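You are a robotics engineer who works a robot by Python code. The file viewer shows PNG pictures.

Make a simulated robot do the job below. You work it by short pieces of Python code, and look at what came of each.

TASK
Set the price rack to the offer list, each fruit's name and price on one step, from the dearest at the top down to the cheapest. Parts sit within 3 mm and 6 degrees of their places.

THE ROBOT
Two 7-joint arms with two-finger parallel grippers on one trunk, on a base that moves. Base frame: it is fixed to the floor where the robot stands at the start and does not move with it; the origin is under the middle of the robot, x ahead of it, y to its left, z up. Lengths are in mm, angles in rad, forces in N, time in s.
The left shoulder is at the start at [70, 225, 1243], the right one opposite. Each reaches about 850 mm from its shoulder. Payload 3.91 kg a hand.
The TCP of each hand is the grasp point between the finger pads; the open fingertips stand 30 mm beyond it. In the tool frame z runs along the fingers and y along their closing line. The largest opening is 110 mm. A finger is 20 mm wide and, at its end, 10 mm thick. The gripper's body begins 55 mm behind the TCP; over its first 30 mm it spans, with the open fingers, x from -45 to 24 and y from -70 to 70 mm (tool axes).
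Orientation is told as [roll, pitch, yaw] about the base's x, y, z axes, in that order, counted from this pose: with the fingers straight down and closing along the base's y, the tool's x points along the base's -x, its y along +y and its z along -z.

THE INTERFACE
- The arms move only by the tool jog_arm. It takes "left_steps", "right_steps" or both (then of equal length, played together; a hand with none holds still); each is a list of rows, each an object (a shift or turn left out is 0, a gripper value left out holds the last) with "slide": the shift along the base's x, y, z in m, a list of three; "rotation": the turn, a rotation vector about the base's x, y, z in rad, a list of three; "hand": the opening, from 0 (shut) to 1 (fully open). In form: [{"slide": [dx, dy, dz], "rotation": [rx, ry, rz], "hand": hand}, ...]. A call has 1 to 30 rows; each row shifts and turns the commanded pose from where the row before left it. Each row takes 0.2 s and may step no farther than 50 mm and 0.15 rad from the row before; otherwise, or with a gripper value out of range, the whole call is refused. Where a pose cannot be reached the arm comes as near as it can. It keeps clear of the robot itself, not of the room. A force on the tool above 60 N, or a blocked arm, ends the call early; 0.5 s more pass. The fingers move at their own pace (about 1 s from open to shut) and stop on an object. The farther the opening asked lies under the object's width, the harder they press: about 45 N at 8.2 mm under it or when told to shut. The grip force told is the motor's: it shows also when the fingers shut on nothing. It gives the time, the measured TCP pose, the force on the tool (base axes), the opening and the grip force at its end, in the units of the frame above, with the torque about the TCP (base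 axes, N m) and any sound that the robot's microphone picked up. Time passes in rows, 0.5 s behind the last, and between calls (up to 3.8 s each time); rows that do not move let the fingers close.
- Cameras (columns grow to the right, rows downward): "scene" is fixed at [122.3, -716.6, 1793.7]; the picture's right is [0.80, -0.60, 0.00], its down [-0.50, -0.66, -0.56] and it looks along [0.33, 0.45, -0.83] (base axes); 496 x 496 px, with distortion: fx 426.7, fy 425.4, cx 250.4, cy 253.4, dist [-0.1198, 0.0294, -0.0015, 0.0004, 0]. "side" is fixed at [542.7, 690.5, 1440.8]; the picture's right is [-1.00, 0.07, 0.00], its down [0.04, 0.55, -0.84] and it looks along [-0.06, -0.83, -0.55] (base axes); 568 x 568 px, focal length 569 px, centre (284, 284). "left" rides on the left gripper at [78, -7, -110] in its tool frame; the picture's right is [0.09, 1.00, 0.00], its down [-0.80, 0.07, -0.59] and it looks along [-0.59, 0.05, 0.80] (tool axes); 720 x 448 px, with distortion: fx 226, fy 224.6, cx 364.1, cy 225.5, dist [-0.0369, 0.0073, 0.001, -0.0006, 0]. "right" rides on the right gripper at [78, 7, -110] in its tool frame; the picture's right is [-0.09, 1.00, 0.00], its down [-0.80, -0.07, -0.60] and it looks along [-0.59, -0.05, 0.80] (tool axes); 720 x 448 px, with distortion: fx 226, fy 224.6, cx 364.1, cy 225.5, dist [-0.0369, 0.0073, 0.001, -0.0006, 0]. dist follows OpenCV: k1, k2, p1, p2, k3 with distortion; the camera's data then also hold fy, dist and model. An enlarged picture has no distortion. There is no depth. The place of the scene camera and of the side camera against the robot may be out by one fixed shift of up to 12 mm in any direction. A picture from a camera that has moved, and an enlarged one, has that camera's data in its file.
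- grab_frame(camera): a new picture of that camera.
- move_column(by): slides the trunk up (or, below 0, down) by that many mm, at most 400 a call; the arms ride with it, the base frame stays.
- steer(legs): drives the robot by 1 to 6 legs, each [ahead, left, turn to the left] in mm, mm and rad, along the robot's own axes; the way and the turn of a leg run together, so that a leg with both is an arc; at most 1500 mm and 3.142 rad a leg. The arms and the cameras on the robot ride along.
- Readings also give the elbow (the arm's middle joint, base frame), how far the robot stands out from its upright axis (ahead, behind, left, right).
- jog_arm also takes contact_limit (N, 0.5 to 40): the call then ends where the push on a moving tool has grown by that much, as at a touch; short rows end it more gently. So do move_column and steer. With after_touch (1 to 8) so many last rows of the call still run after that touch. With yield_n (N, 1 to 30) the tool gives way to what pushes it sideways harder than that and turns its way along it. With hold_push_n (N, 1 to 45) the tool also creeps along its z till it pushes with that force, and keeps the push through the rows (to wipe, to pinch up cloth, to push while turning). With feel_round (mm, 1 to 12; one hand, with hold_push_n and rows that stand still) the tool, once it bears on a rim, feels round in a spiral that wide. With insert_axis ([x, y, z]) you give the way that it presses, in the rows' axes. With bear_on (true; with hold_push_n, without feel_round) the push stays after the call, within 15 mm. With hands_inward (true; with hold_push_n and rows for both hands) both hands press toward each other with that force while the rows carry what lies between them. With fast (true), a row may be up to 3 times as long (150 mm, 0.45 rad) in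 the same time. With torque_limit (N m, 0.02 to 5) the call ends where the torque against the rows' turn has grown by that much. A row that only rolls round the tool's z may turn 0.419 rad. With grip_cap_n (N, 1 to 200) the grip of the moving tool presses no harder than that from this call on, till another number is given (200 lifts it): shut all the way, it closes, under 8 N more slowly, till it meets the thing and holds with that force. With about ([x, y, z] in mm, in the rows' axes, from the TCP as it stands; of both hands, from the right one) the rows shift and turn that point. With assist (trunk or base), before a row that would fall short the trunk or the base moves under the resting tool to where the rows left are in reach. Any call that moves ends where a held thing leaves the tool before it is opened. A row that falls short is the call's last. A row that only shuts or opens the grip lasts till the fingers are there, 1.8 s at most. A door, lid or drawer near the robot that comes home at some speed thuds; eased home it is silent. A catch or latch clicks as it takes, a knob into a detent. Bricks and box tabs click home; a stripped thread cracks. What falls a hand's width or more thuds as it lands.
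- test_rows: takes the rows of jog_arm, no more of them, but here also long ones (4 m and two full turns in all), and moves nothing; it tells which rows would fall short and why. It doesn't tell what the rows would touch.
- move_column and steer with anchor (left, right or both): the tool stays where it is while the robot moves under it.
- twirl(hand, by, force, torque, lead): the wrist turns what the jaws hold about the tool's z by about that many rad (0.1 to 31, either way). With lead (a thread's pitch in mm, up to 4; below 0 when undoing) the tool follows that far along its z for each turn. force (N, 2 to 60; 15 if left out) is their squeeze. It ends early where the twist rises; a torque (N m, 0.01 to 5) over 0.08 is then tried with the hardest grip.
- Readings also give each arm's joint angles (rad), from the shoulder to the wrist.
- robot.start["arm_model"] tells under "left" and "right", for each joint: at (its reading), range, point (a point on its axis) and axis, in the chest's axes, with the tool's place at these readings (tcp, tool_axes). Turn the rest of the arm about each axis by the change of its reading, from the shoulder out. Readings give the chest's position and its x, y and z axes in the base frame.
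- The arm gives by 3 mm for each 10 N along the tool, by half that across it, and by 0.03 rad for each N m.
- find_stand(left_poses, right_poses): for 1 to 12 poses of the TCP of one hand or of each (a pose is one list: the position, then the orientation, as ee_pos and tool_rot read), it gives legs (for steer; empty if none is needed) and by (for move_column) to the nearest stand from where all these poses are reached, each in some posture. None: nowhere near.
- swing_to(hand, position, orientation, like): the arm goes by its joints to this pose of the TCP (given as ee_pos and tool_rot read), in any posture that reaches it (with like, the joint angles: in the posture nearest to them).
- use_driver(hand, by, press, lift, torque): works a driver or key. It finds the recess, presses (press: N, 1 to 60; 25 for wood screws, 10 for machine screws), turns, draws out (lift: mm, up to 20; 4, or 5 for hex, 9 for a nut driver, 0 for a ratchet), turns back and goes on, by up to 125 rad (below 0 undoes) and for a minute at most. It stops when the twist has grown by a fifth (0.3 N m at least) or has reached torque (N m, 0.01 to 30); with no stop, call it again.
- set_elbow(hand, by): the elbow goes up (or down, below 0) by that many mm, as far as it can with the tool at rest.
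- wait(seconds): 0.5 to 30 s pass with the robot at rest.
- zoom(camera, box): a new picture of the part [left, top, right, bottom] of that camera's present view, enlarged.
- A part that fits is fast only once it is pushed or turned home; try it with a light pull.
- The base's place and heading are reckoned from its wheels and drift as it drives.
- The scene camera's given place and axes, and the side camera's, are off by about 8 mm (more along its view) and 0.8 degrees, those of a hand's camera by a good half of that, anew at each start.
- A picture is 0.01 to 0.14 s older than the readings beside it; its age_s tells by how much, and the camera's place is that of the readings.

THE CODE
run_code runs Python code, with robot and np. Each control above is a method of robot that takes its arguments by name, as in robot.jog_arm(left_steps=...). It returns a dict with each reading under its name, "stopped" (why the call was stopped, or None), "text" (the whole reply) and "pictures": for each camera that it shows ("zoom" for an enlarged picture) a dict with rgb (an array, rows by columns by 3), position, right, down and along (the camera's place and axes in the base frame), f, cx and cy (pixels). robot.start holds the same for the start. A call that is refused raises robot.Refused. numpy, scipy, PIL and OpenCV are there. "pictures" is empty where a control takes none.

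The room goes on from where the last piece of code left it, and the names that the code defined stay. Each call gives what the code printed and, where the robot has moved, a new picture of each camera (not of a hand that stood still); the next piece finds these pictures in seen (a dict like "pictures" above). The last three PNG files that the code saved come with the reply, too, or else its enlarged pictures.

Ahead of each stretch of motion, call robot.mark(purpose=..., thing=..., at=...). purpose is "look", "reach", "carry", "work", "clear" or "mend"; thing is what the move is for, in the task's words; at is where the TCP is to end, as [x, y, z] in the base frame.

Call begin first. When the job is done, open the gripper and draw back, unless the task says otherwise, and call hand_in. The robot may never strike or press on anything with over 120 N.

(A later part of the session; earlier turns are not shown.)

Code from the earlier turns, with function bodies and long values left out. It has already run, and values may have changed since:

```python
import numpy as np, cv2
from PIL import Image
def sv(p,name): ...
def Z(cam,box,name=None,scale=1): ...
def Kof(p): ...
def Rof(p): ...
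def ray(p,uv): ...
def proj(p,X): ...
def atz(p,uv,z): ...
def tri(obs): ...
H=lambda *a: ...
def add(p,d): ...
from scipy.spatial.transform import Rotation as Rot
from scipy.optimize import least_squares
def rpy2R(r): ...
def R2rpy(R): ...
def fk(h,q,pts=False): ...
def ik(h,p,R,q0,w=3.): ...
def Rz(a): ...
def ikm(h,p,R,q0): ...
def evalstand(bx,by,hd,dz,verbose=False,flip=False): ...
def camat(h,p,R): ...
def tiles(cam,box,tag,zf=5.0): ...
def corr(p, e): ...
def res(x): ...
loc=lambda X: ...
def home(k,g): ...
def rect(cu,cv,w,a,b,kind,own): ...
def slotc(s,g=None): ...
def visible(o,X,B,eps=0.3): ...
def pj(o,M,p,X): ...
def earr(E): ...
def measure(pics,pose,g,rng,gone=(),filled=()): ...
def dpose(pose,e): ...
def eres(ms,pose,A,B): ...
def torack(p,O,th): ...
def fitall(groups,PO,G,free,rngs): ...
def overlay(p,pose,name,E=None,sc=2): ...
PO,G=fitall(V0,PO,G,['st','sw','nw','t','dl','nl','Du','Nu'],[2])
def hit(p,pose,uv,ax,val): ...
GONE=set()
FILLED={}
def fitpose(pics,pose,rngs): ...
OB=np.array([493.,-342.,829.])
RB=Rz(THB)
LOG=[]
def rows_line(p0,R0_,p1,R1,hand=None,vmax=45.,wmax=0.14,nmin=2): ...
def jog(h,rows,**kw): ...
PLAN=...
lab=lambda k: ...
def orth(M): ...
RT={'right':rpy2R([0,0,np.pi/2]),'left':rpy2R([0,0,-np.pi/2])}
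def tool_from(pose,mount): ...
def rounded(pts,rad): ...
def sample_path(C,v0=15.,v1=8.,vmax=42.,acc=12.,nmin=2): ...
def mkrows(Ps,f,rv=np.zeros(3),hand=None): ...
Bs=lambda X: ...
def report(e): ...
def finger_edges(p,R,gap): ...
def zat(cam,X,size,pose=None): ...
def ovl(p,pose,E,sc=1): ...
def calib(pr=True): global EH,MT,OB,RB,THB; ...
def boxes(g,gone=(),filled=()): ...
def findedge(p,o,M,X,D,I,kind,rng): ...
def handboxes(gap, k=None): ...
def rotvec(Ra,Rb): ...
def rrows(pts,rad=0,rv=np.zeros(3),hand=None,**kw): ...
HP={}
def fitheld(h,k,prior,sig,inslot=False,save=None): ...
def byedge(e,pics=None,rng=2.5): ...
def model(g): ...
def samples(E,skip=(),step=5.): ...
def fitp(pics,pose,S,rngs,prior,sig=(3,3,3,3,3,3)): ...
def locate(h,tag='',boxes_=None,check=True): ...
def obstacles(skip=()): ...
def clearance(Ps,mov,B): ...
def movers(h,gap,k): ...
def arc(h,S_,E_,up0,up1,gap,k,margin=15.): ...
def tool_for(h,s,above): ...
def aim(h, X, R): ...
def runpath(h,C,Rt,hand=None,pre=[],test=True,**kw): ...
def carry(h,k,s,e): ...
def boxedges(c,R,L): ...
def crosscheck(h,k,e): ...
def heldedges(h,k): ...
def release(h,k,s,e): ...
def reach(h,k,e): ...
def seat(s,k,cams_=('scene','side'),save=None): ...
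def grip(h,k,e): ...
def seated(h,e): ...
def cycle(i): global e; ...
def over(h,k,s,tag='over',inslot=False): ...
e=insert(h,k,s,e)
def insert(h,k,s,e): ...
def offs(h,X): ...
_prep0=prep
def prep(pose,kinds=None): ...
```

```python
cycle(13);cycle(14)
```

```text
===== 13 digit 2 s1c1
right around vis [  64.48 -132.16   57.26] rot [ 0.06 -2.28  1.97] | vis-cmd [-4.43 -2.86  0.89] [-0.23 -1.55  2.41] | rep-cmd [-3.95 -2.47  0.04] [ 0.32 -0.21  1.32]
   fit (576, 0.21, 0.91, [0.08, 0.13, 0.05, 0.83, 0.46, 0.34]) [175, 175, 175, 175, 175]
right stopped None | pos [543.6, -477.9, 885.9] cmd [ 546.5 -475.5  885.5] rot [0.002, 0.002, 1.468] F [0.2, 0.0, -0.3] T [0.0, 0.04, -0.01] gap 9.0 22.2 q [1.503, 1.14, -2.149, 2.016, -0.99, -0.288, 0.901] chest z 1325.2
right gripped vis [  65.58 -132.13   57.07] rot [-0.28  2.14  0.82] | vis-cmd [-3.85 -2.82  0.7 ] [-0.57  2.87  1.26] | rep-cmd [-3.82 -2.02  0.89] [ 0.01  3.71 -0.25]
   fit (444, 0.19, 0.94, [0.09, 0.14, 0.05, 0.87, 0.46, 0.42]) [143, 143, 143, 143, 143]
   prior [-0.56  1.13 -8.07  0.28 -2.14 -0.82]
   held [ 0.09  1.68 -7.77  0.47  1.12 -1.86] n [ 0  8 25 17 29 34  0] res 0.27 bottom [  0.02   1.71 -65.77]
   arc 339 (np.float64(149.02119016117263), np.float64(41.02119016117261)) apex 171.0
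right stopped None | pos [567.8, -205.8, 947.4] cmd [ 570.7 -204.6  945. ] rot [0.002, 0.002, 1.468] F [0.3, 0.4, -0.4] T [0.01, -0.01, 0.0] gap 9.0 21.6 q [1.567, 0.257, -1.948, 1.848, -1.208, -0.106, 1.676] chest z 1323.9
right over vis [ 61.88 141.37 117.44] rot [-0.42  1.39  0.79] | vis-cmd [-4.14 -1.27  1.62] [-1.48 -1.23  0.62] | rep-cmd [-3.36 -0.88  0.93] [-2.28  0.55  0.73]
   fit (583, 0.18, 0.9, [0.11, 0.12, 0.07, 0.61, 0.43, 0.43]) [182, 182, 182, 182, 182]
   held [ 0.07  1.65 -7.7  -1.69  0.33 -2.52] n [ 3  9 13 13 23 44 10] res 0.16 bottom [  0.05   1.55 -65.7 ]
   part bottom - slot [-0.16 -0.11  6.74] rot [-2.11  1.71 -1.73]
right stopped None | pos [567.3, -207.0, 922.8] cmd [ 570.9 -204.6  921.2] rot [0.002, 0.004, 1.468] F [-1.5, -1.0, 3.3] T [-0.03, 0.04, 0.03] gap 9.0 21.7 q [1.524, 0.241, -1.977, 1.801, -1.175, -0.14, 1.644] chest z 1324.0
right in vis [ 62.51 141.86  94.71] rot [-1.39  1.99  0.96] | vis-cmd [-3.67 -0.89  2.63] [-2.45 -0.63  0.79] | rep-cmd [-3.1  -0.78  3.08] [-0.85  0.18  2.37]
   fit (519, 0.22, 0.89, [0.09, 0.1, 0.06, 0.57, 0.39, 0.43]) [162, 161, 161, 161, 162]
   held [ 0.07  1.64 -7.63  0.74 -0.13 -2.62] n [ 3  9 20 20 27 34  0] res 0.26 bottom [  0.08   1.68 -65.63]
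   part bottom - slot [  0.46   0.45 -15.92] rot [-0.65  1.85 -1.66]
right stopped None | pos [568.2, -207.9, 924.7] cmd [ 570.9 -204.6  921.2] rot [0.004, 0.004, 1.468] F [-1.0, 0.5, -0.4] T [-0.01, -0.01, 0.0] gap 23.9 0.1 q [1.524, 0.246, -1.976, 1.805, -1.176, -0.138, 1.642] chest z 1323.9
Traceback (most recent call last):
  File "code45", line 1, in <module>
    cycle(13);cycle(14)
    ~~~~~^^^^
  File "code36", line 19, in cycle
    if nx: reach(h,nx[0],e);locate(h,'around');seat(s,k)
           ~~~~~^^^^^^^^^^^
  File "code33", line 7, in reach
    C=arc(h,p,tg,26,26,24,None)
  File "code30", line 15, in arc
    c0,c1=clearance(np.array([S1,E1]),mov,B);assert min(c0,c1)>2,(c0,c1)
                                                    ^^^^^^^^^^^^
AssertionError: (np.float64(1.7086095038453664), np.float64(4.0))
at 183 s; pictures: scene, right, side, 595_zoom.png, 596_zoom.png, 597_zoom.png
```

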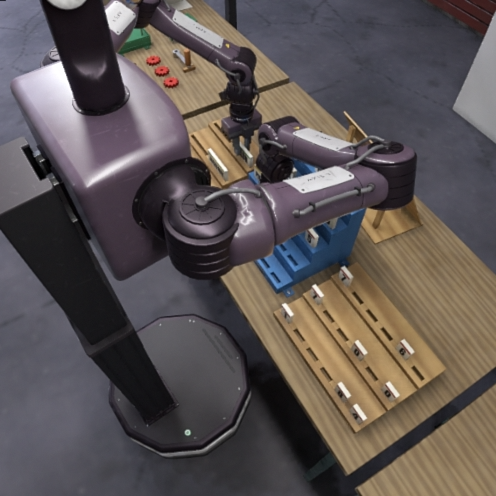

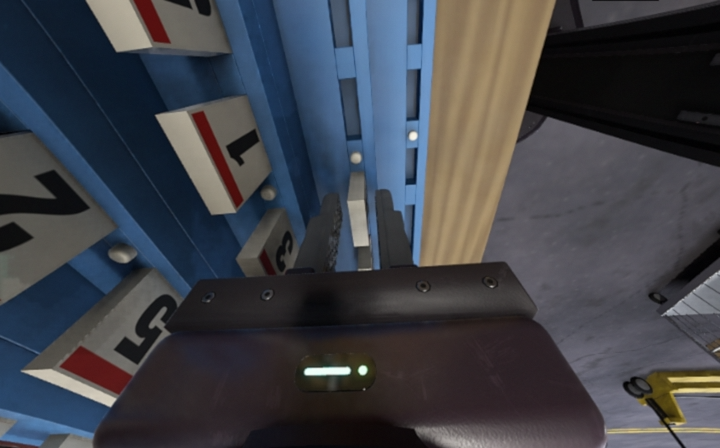

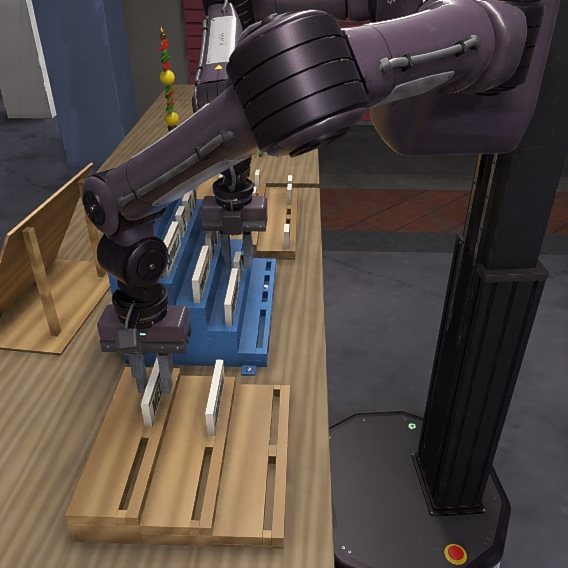

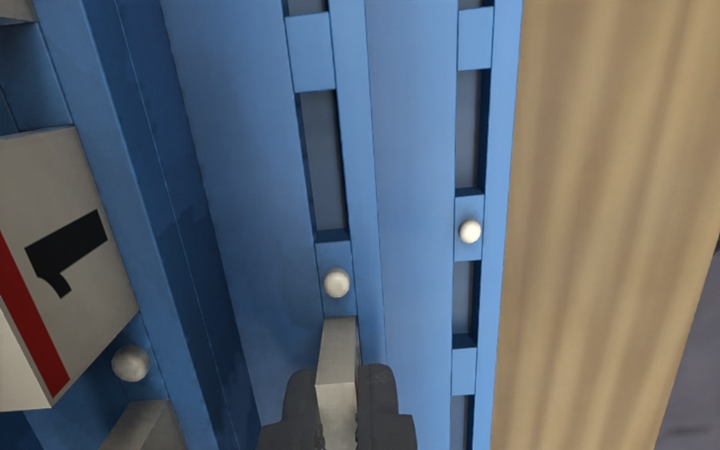

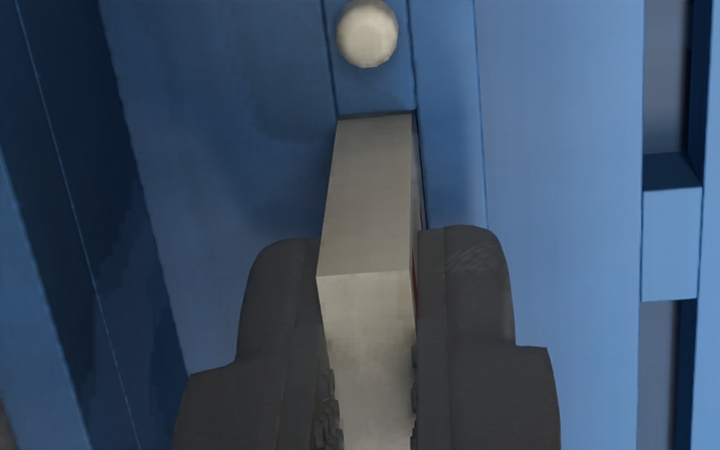

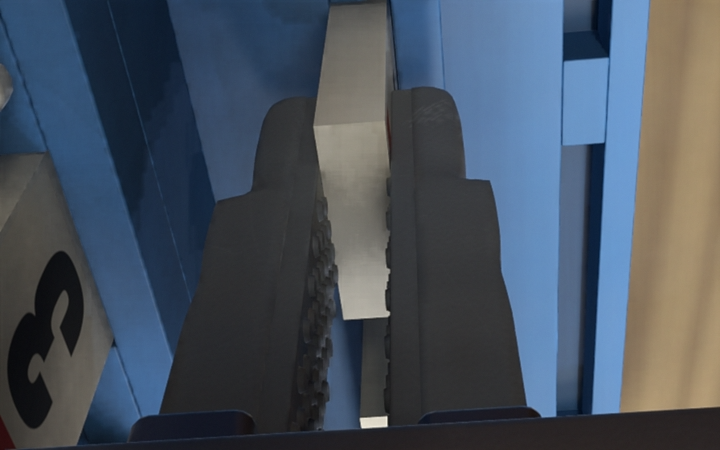

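```python
def reach(h,k,e):
    p,R=e['tool'];tg=home(k,G)+[0,0,8]
    C=arc(h,p,tg,29,26,24,None)
    robot.mark(purpose='reach',thing=lab(k),at=Bs(tg).tolist())
    runpath(h,C,RT[h],v0=12,v1=7,acc=9,vmax=44)
reach('right','d04',e);locate('right','around');cycle(14)
```

```text
arc 481 (np.float64(67.27690241965969), np.float64(67.27690241965969)) apex 154.0
right stopped None | pos [441.5, -633.6, 872.3] cmd [ 444.3 -632.8  870.4] rot [-0.001, 0.005, 1.469] F [0.4, 0.8, 0.2] T [0.0, 0.0, -0.02] gap 23.9 0.0 q [1.429, 1.751, -2.171, 2.005, -0.867, -0.269, 0.253] chest z 1324.4
right around vis [ -20.39 -297.91   42.31] rot [-0.66 -2.88 -0.4 ] | vis-cmd [-4.13 -1.73  1.07] [ 1.34 -0.57  1.07] | rep-cmd [-3.31 -0.1   1.23] [0.66 0.75 0.59]
   fit (452, 0.18, 0.89, [0.06, 0.12, 0.06, 0.87, 0.45, 0.33]) [154, 154, 154, 154, 154]
===== 14 digit 8 s1c2
right stopped None | pos [441.9, -633.9, 872.7] cmd [ 444.7 -632.9  870.4] rot [0.003, 0.002, 1.469] F [-0.3, 0.7, 2.7] T [-0.05, 0.01, 0.0] gap 9.2 21.7 q [1.429, 1.745, -2.169, 2.002, -0.873, -0.264, 0.255] chest z 1324.4
right gripped vis [ -20.06 -297.75   42.6 ] rot [-0.34  1.01 -0.45] | vis-cmd [-4.19 -1.58  1.37] [1.67 3.33 1.03] | rep-cmd [-3.3  -1.45  1.92] [0.99 5.94 1.68]
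   fit (334, 0.2, 0.87, [0.08, 0.13, 0.09, 1.07, 0.61, 0.39]) [115, 116, 115, 115, 115]
   prior [ 0.07 -1.24 -8.61  0.34 -1.01  0.45]
   held [-0.02 -1.39 -8.59 -0.56 -0.81 -0.76] n [ 6  8 11 20  7 33  0] res 0.08 bottom [  0.03  -1.42 -66.59]
   arc 420 (np.float64(58.62761652729846), np.float64(58.62761652729846)) apex 146.0
right stopped None | pos [562.7, -263.9, 944.9] cmd [ 565.2 -261.5  945.4] rot [0.001, 0.002, 1.469] F [0.3, 0.1, -0.2] T [-0.02, 0.0, 0.02] gap 9.2 21.7 q [1.555, 0.456, -1.96, 1.97, -1.21, -0.166, 1.59] chest z 1326.3
right over vis [ 62.59  83.85 117.12] rot [-1.96  2.75 -0.12] | vis-cmd [-3.75 -1.66  0.88] [-4.35  0.32  0.07] | rep-cmd [-2.87 -1.79 -0.67] [-3.42  0.2  -0.66]
   fit (597, 0.17, 0.91, [0.13, 0.08, 0.05, 0.41, 0.48, 0.5]) [183, 183, 183, 183, 183]
   held [-0.01 -1.33 -8.58  0.42 -0.85 -1.04] n [ 8  8 16 12 27 44 10] res 0.1 bottom [  0.03  -1.3  -66.58]
   part bottom - slot [ 0.44 -0.58  5.54] rot [-1.54  1.9  -1.16]
right stopped None | pos [562.1, -262.3, 925.3] cmd [ 564.9 -260.9  922.8] rot [0.001, 0.002, 1.469] F [1.1, -0.6, 2.1] T [0.04, -0.01, 0.02] gap 9.2 21.9 q [1.511, 0.44, -1.984, 1.932, -1.176, -0.204, 1.564] chest z 1326.4
right in vis [61.85 84.41 96.11] rot [-1.77  1.97 -0.15] | vis-cmd [-4.04 -1.68  2.41] [-4.16 -0.47  0.04] | rep-cmd [-3.77 -1.89  2.28] [-3.33 -0.44  0.08]
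   fit (515, 0.19, 0.91, [0.11, 0.08, 0.04, 0.44, 0.45, 0.5]) [166, 166, 166, 166, 166]
   held [-0.01 -1.35 -8.55 -0.91 -0.57 -1.3 ] n [ 7  8 16 20 16 34  0] res 0.1 bottom [  0.02  -1.41 -66.55]
   part bottom - slot [ -0.26  -0.12 -15.44] rot [-2.68  1.39 -1.45]
right stopped None | pos [560.5, -263.3, 923.4] cmd [ 564.9 -260.9  922.8] rot [0.001, 0.003, 1.469] F [-0.6, 0.0, 0.7] T [-0.01, -0.02, 0.0] gap 24.2 0.0 q [1.51, 0.438, -1.984, 1.929, -1.175, -0.204, 1.564] chest z 1326.3
   arc 475 (np.float64(77.91308559121221), np.float64(65.91308559121221)) apex 164.0
right stopped None | pos [521.2, -698.3, 888.2] cmd [ 523.  -697.5  885.5] rot [0.001, 0.002, 1.469] F [0.0, -0.8, -0.3] T [-0.02, -0.03, 0.02] gap 24.2 0.2 q [1.564, 1.585, -2.152, 1.695, -0.986, -0.07, 0.192] chest z 1322.7
right around vis [  65.55 -354.79   57.52] rot [ 1.16  1.35 -0.18] | vis-cmd [-3.04 -2.3   1.15] [1.24 2.75 1.27] | rep-cmd [-2.62 -1.77  1.16] [ 1.26  4.69 -0.79]
   fit (352, 0.15, 0.97, [0.1, 0.16, 0.06, 1.03, 0.61, 0.44]) [112, 112, 112, 113, 112]
at 200 s; pictures: scene, right, side, a.png
```

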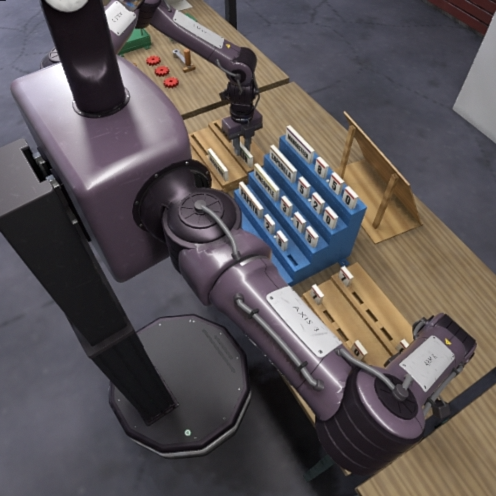

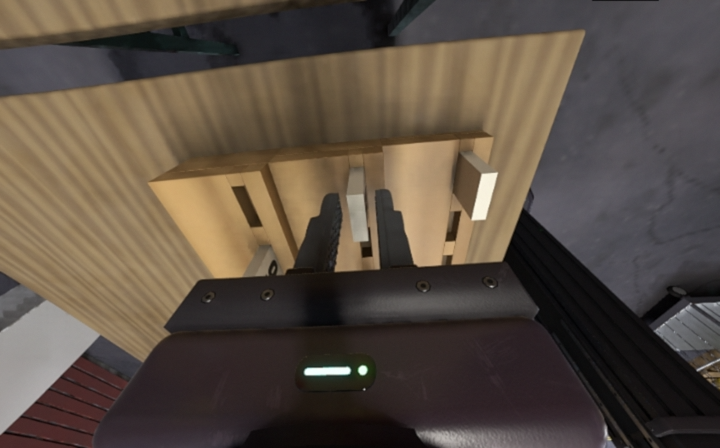

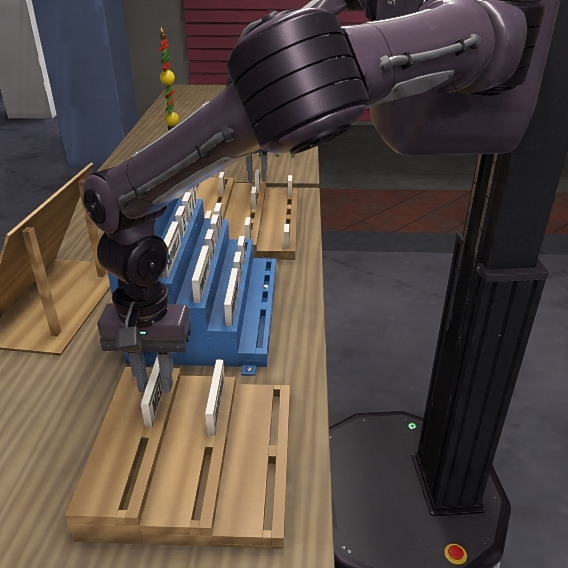

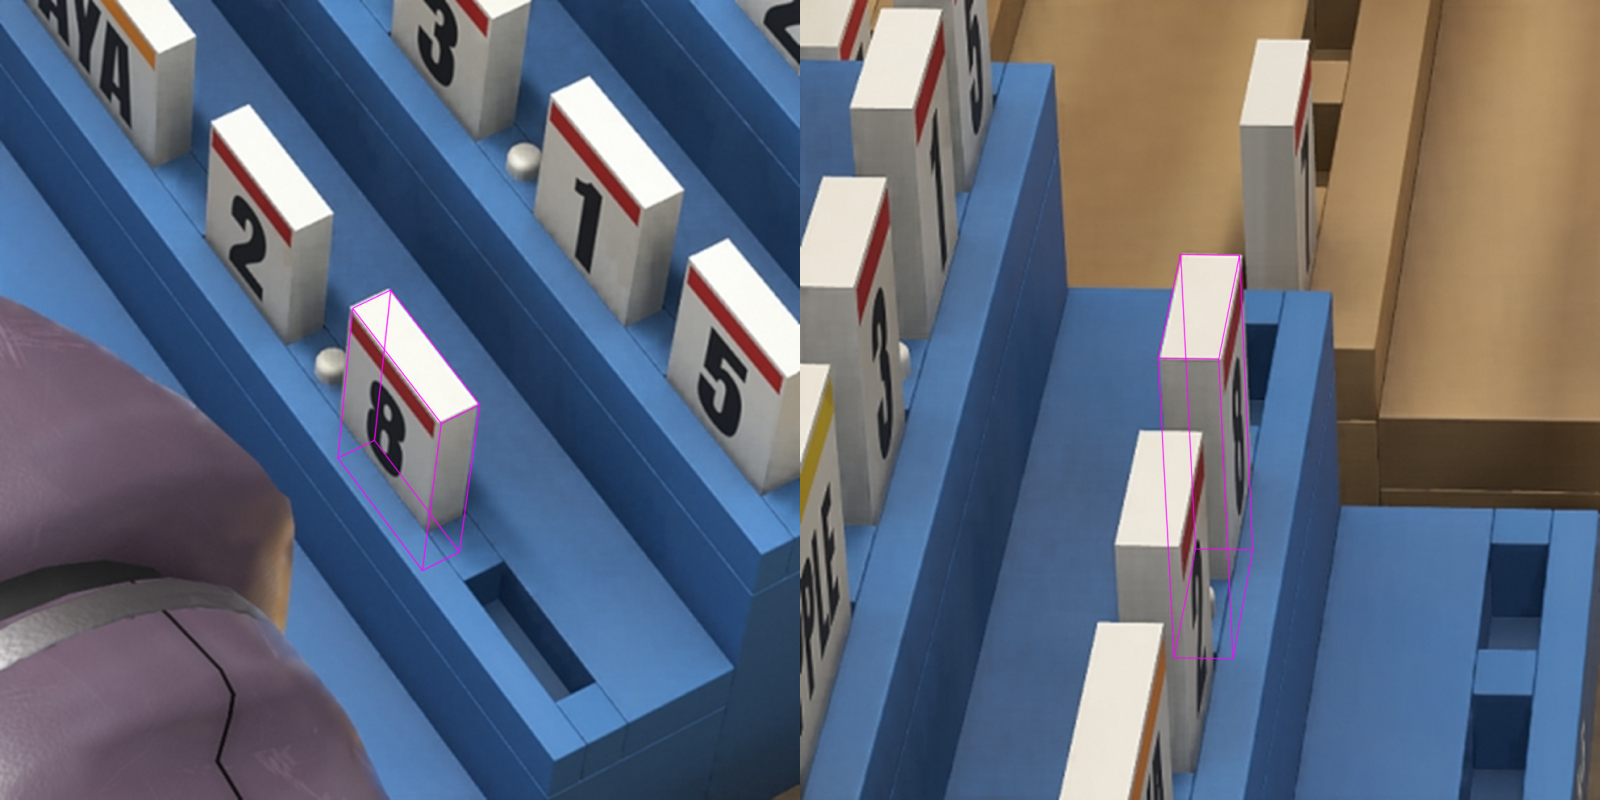

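```python
cycle(15)
k,s=PLAN[16];h='left'
e=locate(h,'around');e=grip(h,k,e);HP[h][4:]=[2,-2]
C=arc(h,e['tool'][0],tool_for(h,s,6.)[0],22,4,10,k);print(C[::6])
```

```text
===== 15 digit 0 s1c3
right stopped None | pos [519.6, -699.5, 887.0] cmd [ 522.4 -697.4  885.5] rot [-0.002, 0.001, 1.467] F [0.3, -0.1, 1.1] T [0.0, -0.01, -0.01] gap 9.1 22.4 q [1.562, 1.59, -2.15, 1.7, -0.981, -0.075, 0.19] chest z 1322.7
right gripped vis [  64.65 -354.25   57.52] rot [-0.13 -3.12 -0.23] | vis-cmd [-3.4  -1.76  1.15] [-0.06 -1.72  1.23] | rep-cmd [-3.52 -1.32  0.38] [-0.22  0.27  0.06]
   fit (209, 0.16, 0.93, [0.26, 0.23, 0.08, 1.38, 1.21, 0.59]) [69, 69, 69, 69, 69]
   prior [ 0.32 -0.75 -8.52  0.13  3.12  0.23]
   held [ 0.03 -0.76 -8.43  0.17 -1.49  0.76] n [12  8 22 20  0 19  0] res 0.09 bottom [  0.12  -0.75 -66.43]
   arc 422 (np.float64(81.9033857691395), np.float64(57.903385769139504)) apex 155.0
right stopped None | pos [556.6, -316.0, 947.7] cmd [ 559.5 -313.5  945.4] rot [0.003, -0.001, 1.468] F [0.0, -1.0, -0.2] T [0.02, 0.01, 0.01] gap 9.1 22.2 q [1.55, 0.649, -1.96, 2.066, -1.218, -0.204, 1.489] chest z 1324.5
right over vis [ 61.71  31.92 117.72] rot [ 1.4   2.38 -1.39] | vis-cmd [-4.22 -1.3   1.49] [-1.12  1.8  -1.28] | rep-cmd [-2.79 -1.57  1.43] [-1.08  0.73 -2.17]
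   fit (551, 0.14, 0.9, [0.12, 0.1, 0.05, 0.51, 0.45, 0.43]) [185, 185, 185, 185, 185]
   held [ 0.03 -0.78 -8.39 -3.47 -0.57 -1.23] n [ 7  2 20 20 25 44 10] res 0.13 bottom [  0.06  -0.99 -66.39]
   part bottom - slot [-0.38  0.03  6.33] rot [-2.07  1.81 -2.62]
right stopped None | pos [556.5, -316.1, 925.0] cmd [ 559.9 -313.6  922. ] rot [0.003, -0.001, 1.468] F [0.0, -0.8, 5.9] T [-0.07, -0.03, 0.0] gap 9.1 21.8 q [1.503, 0.634, -1.984, 2.019, -1.178, -0.244, 1.452] chest z 1324.7
right in vis [62.38 31.5  95.51] rot [ 1.35  1.98 -2.33] | vis-cmd [-3.94 -1.69  2.61] [-1.16  1.4  -2.23] | rep-cmd [-3.53 -0.84  2.53] [-1.52  0.5  -3.39]
   fit (465, 0.17, 0.9, [0.1, 0.1, 0.05, 0.55, 0.42, 0.42]) [160, 161, 160, 160, 160]
   held [ 0.03 -0.81 -8.32 -2.42 -0.3  -1.23] n [ 5  8 18 20 28 34  0] res 0.23 bottom [  0.05  -0.95 -66.32]
   part bottom - slot [  0.29  -0.36 -15.8 ] rot [-1.07  1.69 -3.56]
right stopped None | pos [556.4, -316.0, 924.6] cmd [ 559.9 -313.6  922. ] rot [0.003, -0.001, 1.469] F [-0.4, -0.6, -0.3] T [0.0, 0.03, 0.0] gap 23.9 0.0 q [1.501, 0.634, -1.983, 2.018, -1.18, -0.241, 1.452] chest z 1324.5
   arc 169 (np.int64(49), np.int64(25)) apex 140.0
right stopped None | pos [465.5, -413.8, 872.3] cmd [ 467.4 -411.1  869.8] rot [0.003, -0.001, 1.469] F [0.4, 0.1, -0.5] T [0.03, -0.01, -0.01] gap 23.9 0.1 q [1.374, 1.037, -2.173, 2.206, -0.958, -0.515, 1.14] chest z 1324.6
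right around vis [-19.57 -75.29  42.64] rot [ 0.41  4.15 -1.03] | vis-cmd [-3.76 -1.99  1.94] [-0.3   5.44 -0.85] | rep-cmd [-2.96 -1.14  2.9 ] [ 0.18  5.61 -1.6 ]
   fit (454, 0.25, 0.85, [0.1, 0.16, 0.1, 1.02, 0.7, 0.34]) [150, 150, 150, 150, 150]
left around vis [149.73 440.86  71.72] rot [-0.11  2.2   1.18] | vis-cmd [-1.45  1.99  0.07] [-1.22  1.56  2.93] | rep-cmd [-1.4   1.09  0.51] [-1.11  0.53  3.55]
   fit (458, 0.13, 0.9, [0.08, 0.1, 0.07, 0.64, 0.53, 0.35]) [189, 189, 189, 189, 189]
left stopped None | pos [685.8, 81.2, 900.7] cmd [685.8  81.4 900.8] rot [-0.005, 0.001, -1.672] F [-0.3, 0.7, 2.4] T [-0.01, -0.03, 0.01] gap 9.1 23.0 q [1.632, 0.761, -2.21, 1.564, -0.976, 0.047, 0.702] chest z 1324.6
left gripped vis [149.9  441.26  71.9 ] rot [-1.22  4.34  1.72] | vis-cmd [-1.55  2.39  0.26] [-2.33  3.7   3.47] | rep-cmd [-1.37  1.46  0.18] [-1.03  3.14  2.48]
   fit (296, 0.16, 0.85, [0.1, 0.17, 0.1, 0.93, 0.57, 0.53]) [131, 131, 95, 131, 131]
   prior [ 0.13 -1.25 -7.9   1.22 -4.34 -1.72]
   held [ 0.04 -1.15 -7.86  1.66 -0.33  0.5 ] n [15 10 17  0 17 17  0] res 0.06 bottom [  0.06  -1.06 -65.86]
   arc 395 (np.float64(204.28666340382526), np.float64(132.28666340382526)) apex 214.0
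[[149.9  441.26  71.9 ]
 [147.13 437.19 139.65]
 [137.48 422.99 179.1 ]
 [122.54 400.99 203.21]
 [104.02 373.74 213.56]
 [ 83.65 343.76 211.75]
 [ 63.13 313.56 199.36]
 [ 44.18 285.67 177.98]
 [ 28.52 262.63 149.21]
 [ 17.87 246.95 114.64]
 [ 13.94 241.17  75.86]]
at 213 s; pictures: scene, right, left, side, a.png
```

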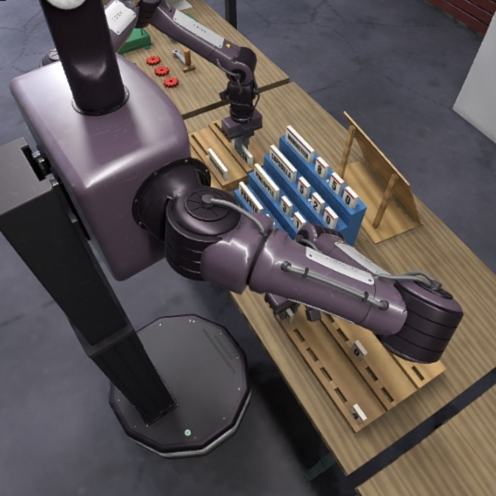

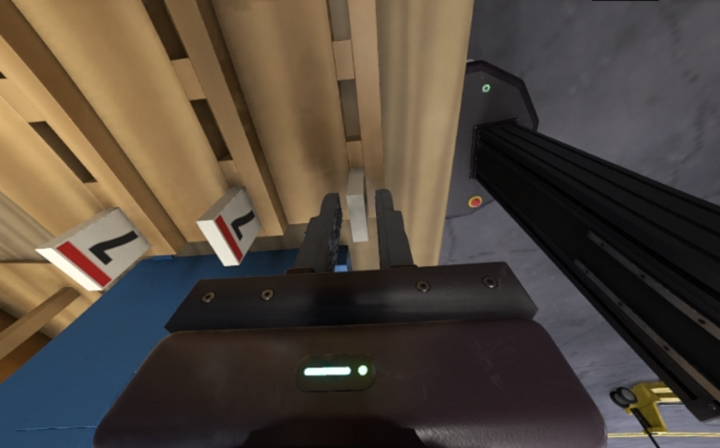

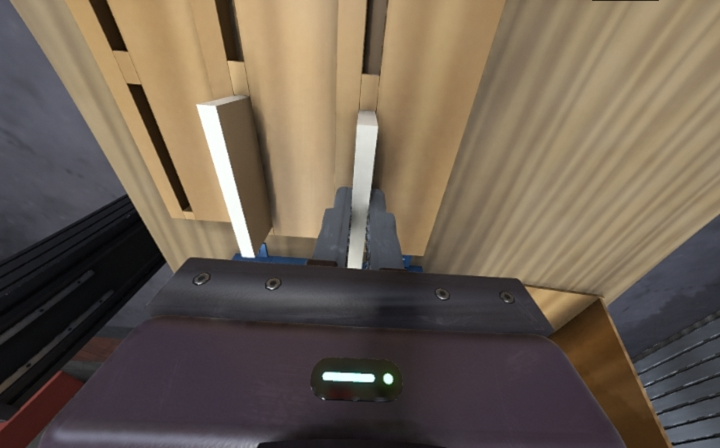

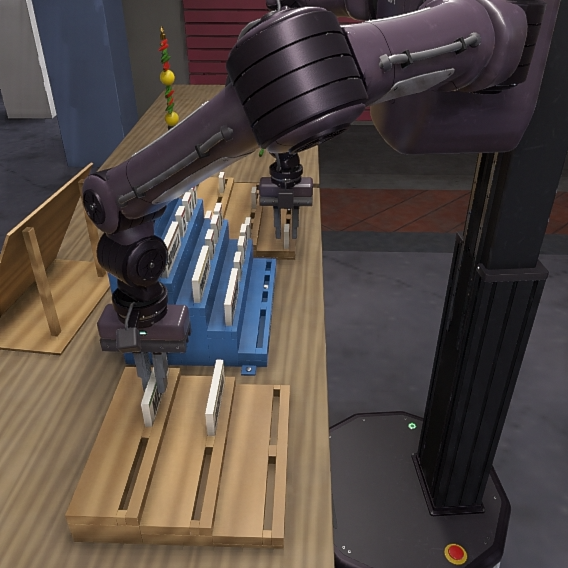

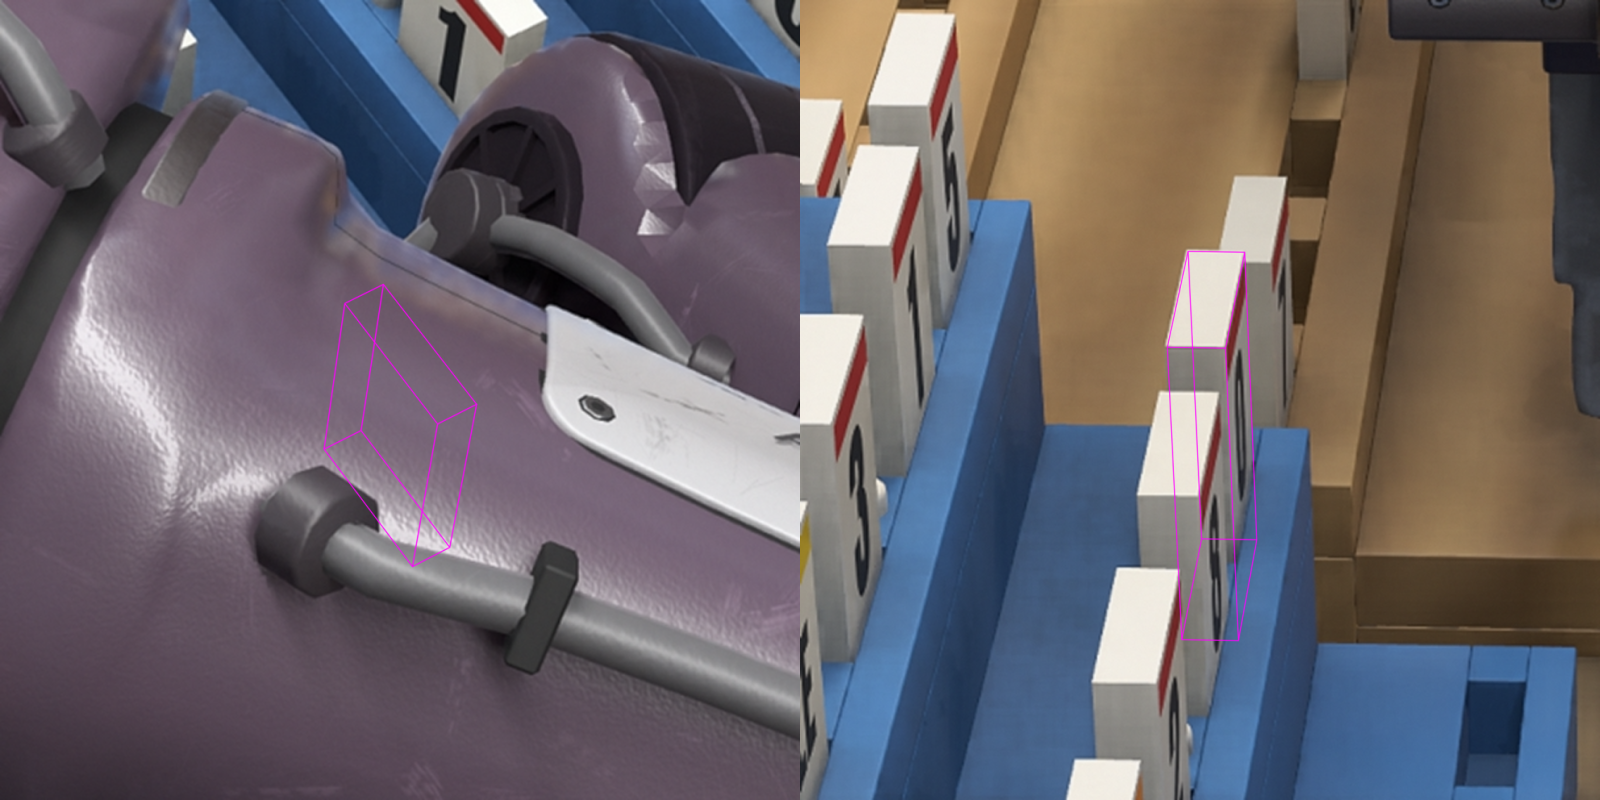

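```python
e=carry(h,k,s,e);crosscheck(h,k,e);overlay(e['pics'][0],e['pose'],'a.png')
```

```text
arc 395 (np.float64(204.28666340382526), np.float64(132.28666340382526)) apex 214.0
left stopped None | pos [530.1, -103.7, 901.2] cmd [ 530.3 -102.9  900.7] rot [0.002, 0.001, -1.669] F [-0.1, 1.2, 0.5] T [0.02, 0.01, -0.02] gap 9.1 23.2 q [1.543, 0.442, -2.131, 2.009, -1.052, -0.26, 1.407] chest z 1326.0
left over vis [ 14.33 238.51  73.07] rot [-1.44 -5.73  2.11] | vis-cmd [-1.09 -1.26  1.52] [-1.84 -2.61  1.87] | rep-cmd [-0.2   0.06  0.14] [-2.01  1.96  1.04]
   fit (127, 0.14, 0.91, [0.2, 0.3, 0.12, 1.96, 1.17, 1.01]) [52, 52, 54, 52, 52]
   held [ 0.04 -1.17 -7.83  1.29  0.48  0.2 ] n [14 10 18  0 24 24 10] res 0.19 bottom [  0.01  -1.1  -65.83]
   part bottom - slot [ 0.72 -2.68  7.24] rot [-0.16 -5.25  2.32]
at 216 s; pictures: scene, left, side, b.png, a.png
```

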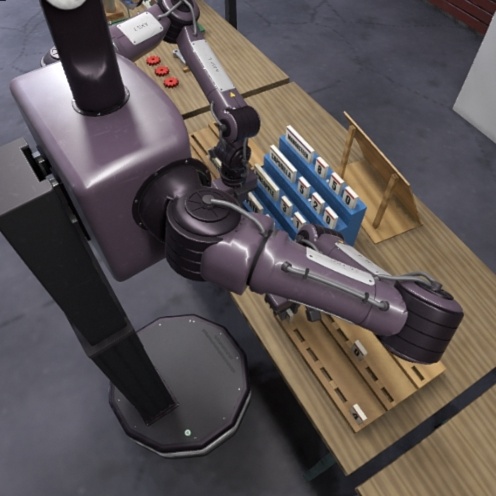

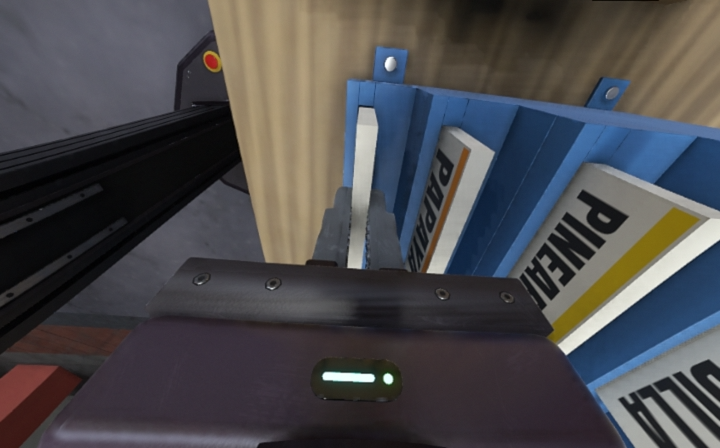

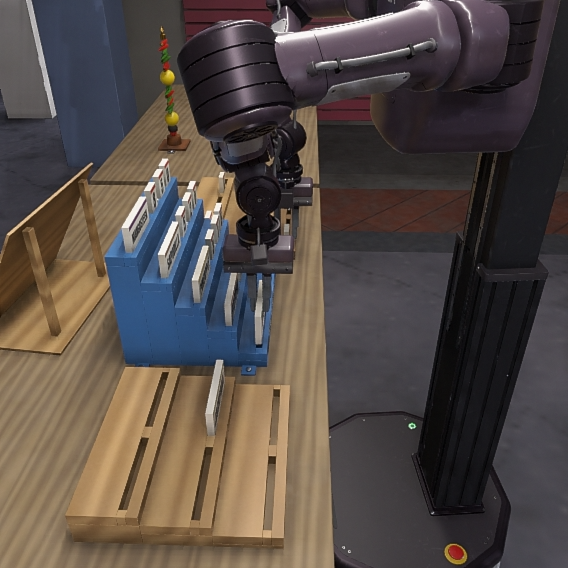

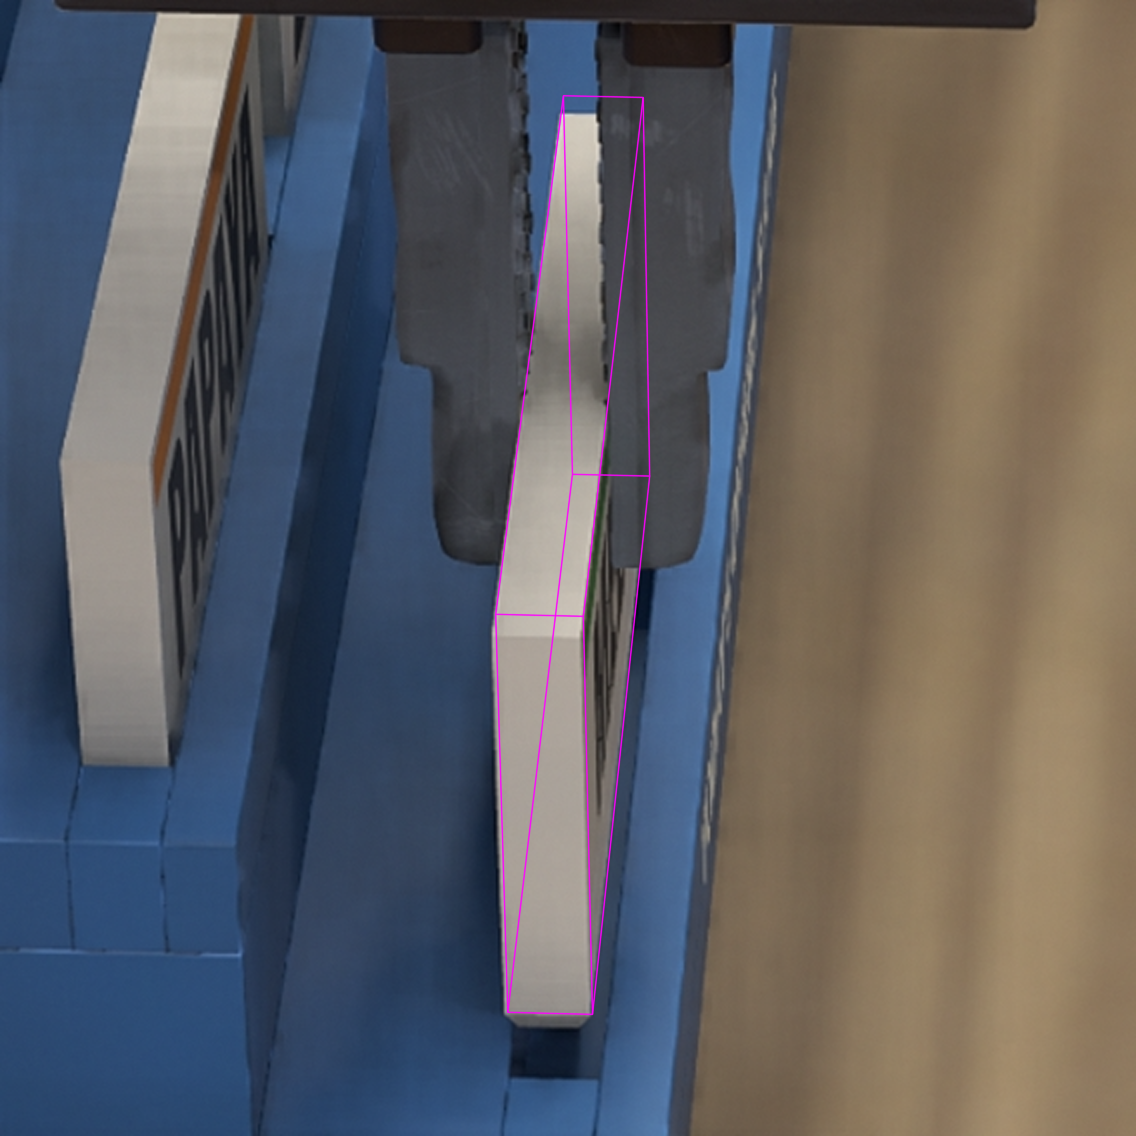

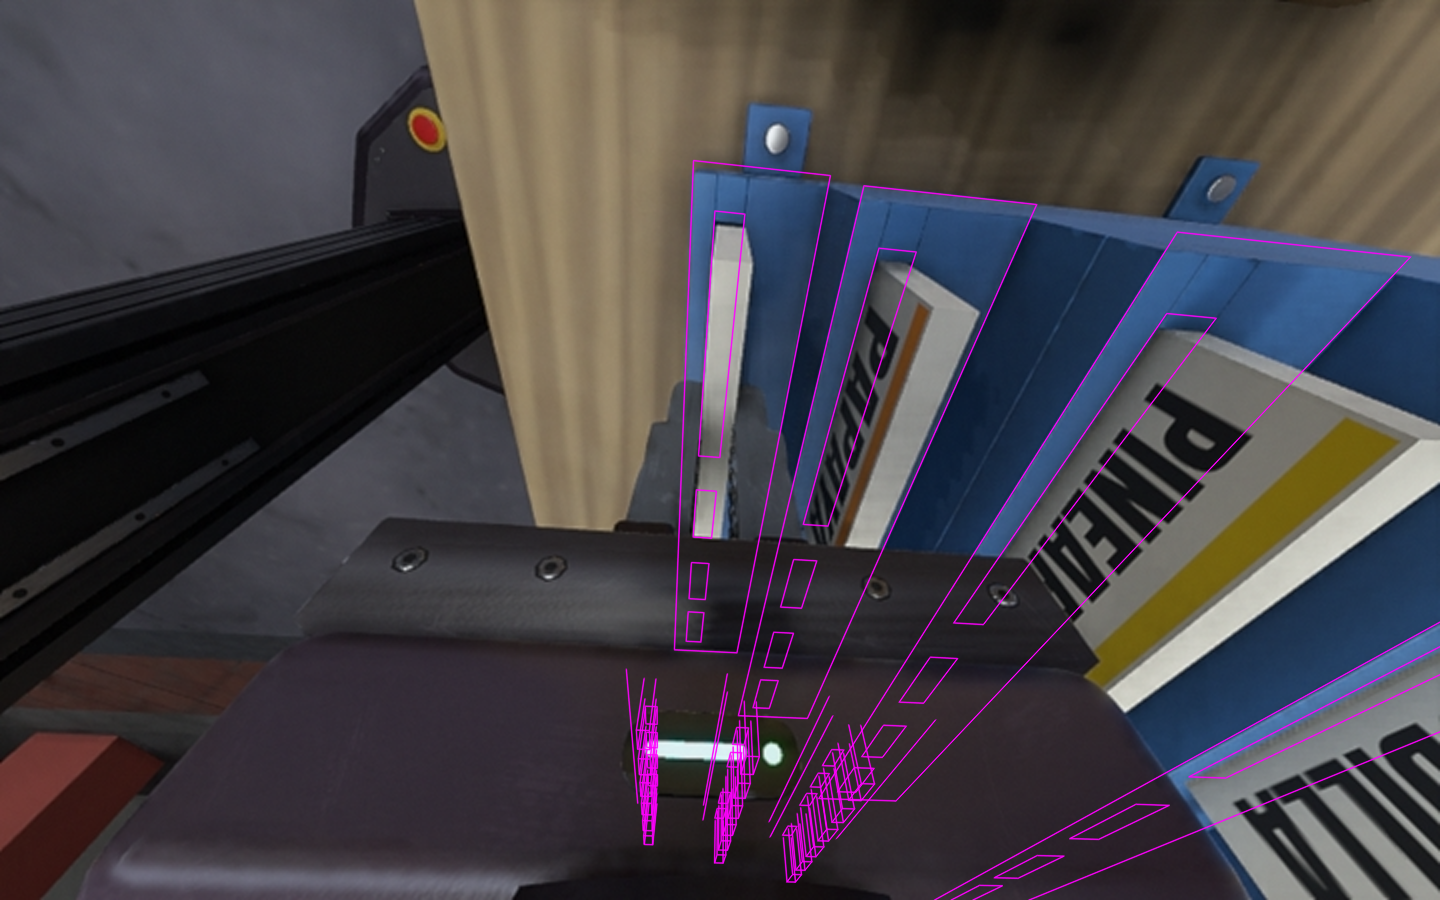

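```python
LOG.pop()
def partedges(k,x,own):
    L=(36. if k[0]=='d' else 110.)/2;R=Rot.from_rotvec(x[3:]/1000).as_matrix();E=rect(0,0,0,10.05,2*L,'part',own)
    for a in(-1,1):
        for b in(-1,1): E.append((np.array([5.*a,L*b,0]),np.array([5.*a,L*b,-40]),np.array([-a*.7,-b*.7,0]),'face',own))
    return [(R@a+x[:3],R@b+x[:3],i,kd,o) for a,b,i,kd,o in E]
PL={}
def tightboxes(g,gone=(),filled=()):
    B=list(_boxes1(g,gone,()))
    for s in filled:
        c=PL[s][:3] if s in PL else slotc(s)+[0,0,42];hl=55 if s[3]=='n' else 18;B.append(np.array([c-[4.7,hl-.3,50],c+[4.7,hl-.3,-.2]]))
    return np.array(B)
_boxes1=boxes;boxes=tightboxes
def measure_placed(views,slots=None):
    for s in slots or FILLED:
        k=FILLED[s];x0=np.r_[slotc(s)+[0,0,42],0,0,0];E=partedges(k,np.zeros(6),'p');A,B=earr(E);ei,tt=samples(E,step=2.5);X0=A[ei]+(B-A)[ei]*tt[:,None]
        D=(B-A)[ei];D/=np.linalg.norm(D,axis=1)[:,None];I=np.array([e[2] for e in E])[ei];kind=np.array([e[3] for e in E])[ei]
        PL.pop(s,None);BX=boxes(G,GONE,FILLED);tf=lambda x,X:X@Rot.from_rotvec(x[3:]/1000).as_matrix().T+x[:3];x=x0.copy()
        for rng in(4,2):
            M=[]
            for pics,pose in views:
                v=np.where(visible(pose[0],X0+x0[:3],BX))[0]
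                for p in pics:
                    if len(v)==0: continue
                    i,m,n=findedge(p,*pose,tf(x,X0[v]),D[v],I[v],kind[v],rng)
                    if len(i): M.append((v[i],m,n*p['f'],pose))
            def f(x):
                r=[]
                for i,m,n,pose in M: c=(tf(x,X0[i])-pose[0])@pose[1].T;r+=list(((c[:,:2]/c[:,2:]-m)*n).sum(1)-0.2*(kind[i]=='part'))
                r=np.array(r);return np.r_[np.sign(r)*.5*np.sqrt(np.log1p((r/.5)**2)),0.5*(x-x0)/[1,1,1,10,10,10]]
            so=least_squares(f,x);x=so.x
        PL[s]=x;print(s,lab(k),'off mm',x[:3]-x0[:3],'tilt deg',np.degrees(x[3:]/1000),'n',len(so.fun)-6,'res',round(float(np.median(abs(so.fun[:-6]))),2) if len(so.fun)>6 else None)
vs=[(tiles('scene',[235,120,365,250],'m',4.),PO['scene']),(tiles('side',[115,155,255,330],'m',4.),PO['side'])]
measure_placed(vs)
_model2=model
def model(g):
    E=_model2(g)
    for s,k in FILLED.items(): E+=partedges(k,PL.get(s,np.r_[slotc(s)+[0,0,42],0,0,0]),'placed')
    return E
e=over(h,k,s);crosscheck(h,k,e);overlay(e['pics'][0],e['pose'],'a.png');Image.open('/tmp/held.bmp').save('c.png')
```

```text
s4cn name MANGOSTEEN off mm [0.13 0.34 0.26] tilt deg [ 0.02 -0.89 -0.03] n 1093 res 0.35
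s4c1 digit 8 off mm [-0.49  0.38  0.22] tilt deg [ 0.01 -0.33 -0.05] n 546 res 0.15
s4c2 digit 5 off mm [-0.51 -0.4   0.19] tilt deg [-0.04 -0.44  0.09] n 487 res 0.16
s4c3 digit 0 off mm [-0.06 -0.43  0.23] tilt deg [ 0.05 -0.63  0.14] n 470 res 0.21
s3cn name SAPODILLA off mm [-0.09 -0.41  0.24] tilt deg [-0.02 -0.64  0.06] n 1091 res 0.25
s3c1 digit 5 off mm [ 0.07 -0.41  0.2 ] tilt deg [ 0.03 -0.37 -0.02] n 620 res 0.21
s3c2 digit 2 off mm [-0.49  0.24  0.16] tilt deg [-0.01 -0.35  0.03] n 608 res 0.19
s3c3 digit 0 off mm [-0.19 -0.12  0.19] tilt deg [-0.08 -0.39  0.05] n 511 res 0.19
s2cn name PINEAPPLE off mm [0.39 0.34 0.18] tilt deg [-0.06 -0.15 -0.02] n 1069 res 0.07
s2c1 digit 3 off mm [0.31 0.04 0.19] tilt deg [ 0.02 -0.3  -0.02] n 587 res 0.14
s2c2 digit 1 off mm [-0.43 -0.05  0.17] tilt deg [-0.01 -0.21 -0.11] n 543 res 0.15
s2c3 digit 5 off mm [-0.02  1.14  0.76] tilt deg [-0.84 -0.62 -0.23] n 369 res 0.15
s1cn name PAPAYA off mm [ 0.35 -0.58  0.24] tilt deg [-0.25 -0.21 -0.09] n 665 res 0.07
s1c1 digit 2 off mm [-0.86 -1.48  2.99] tilt deg [0.11 0.05 0.29] n 134 res 0.11
s1c2 digit 8 off mm [-0.03  0.03 -0.  ] tilt deg [0.2  0.27 0.  ] n 26 res 0.59
s1c3 digit 0 off mm [-0.19 -0.02 -0.  ] tilt deg [-0.01  0.1   0.02] n 8 res 0.5
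left over vis [ 14.48 241.38  73.05] rot [-4.3  -3.89  1.28] | vis-cmd [-0.94  1.6   1.49] [-4.7  -0.77  1.03] | rep-cmd [-0.2   0.06  0.14] [-2.01  1.96  1.04]
   fit (214, 0.24, 0.9, [0.08, 0.15, 0.07, 1.13, 0.64, 0.78]) [110, 110, 94, 110, 93]
   held [ 0.04 -1.16 -7.79  1.22  0.36  0.3 ] n [14 10 17  0 24 24 10] res 0.18 bottom [  0.02  -1.09 -65.79]
   part bottom - slot [0.76 0.   7.26] rot [-3.08 -3.53  1.58]
at 216 s; pictures: b.png, a.png, c.png
```

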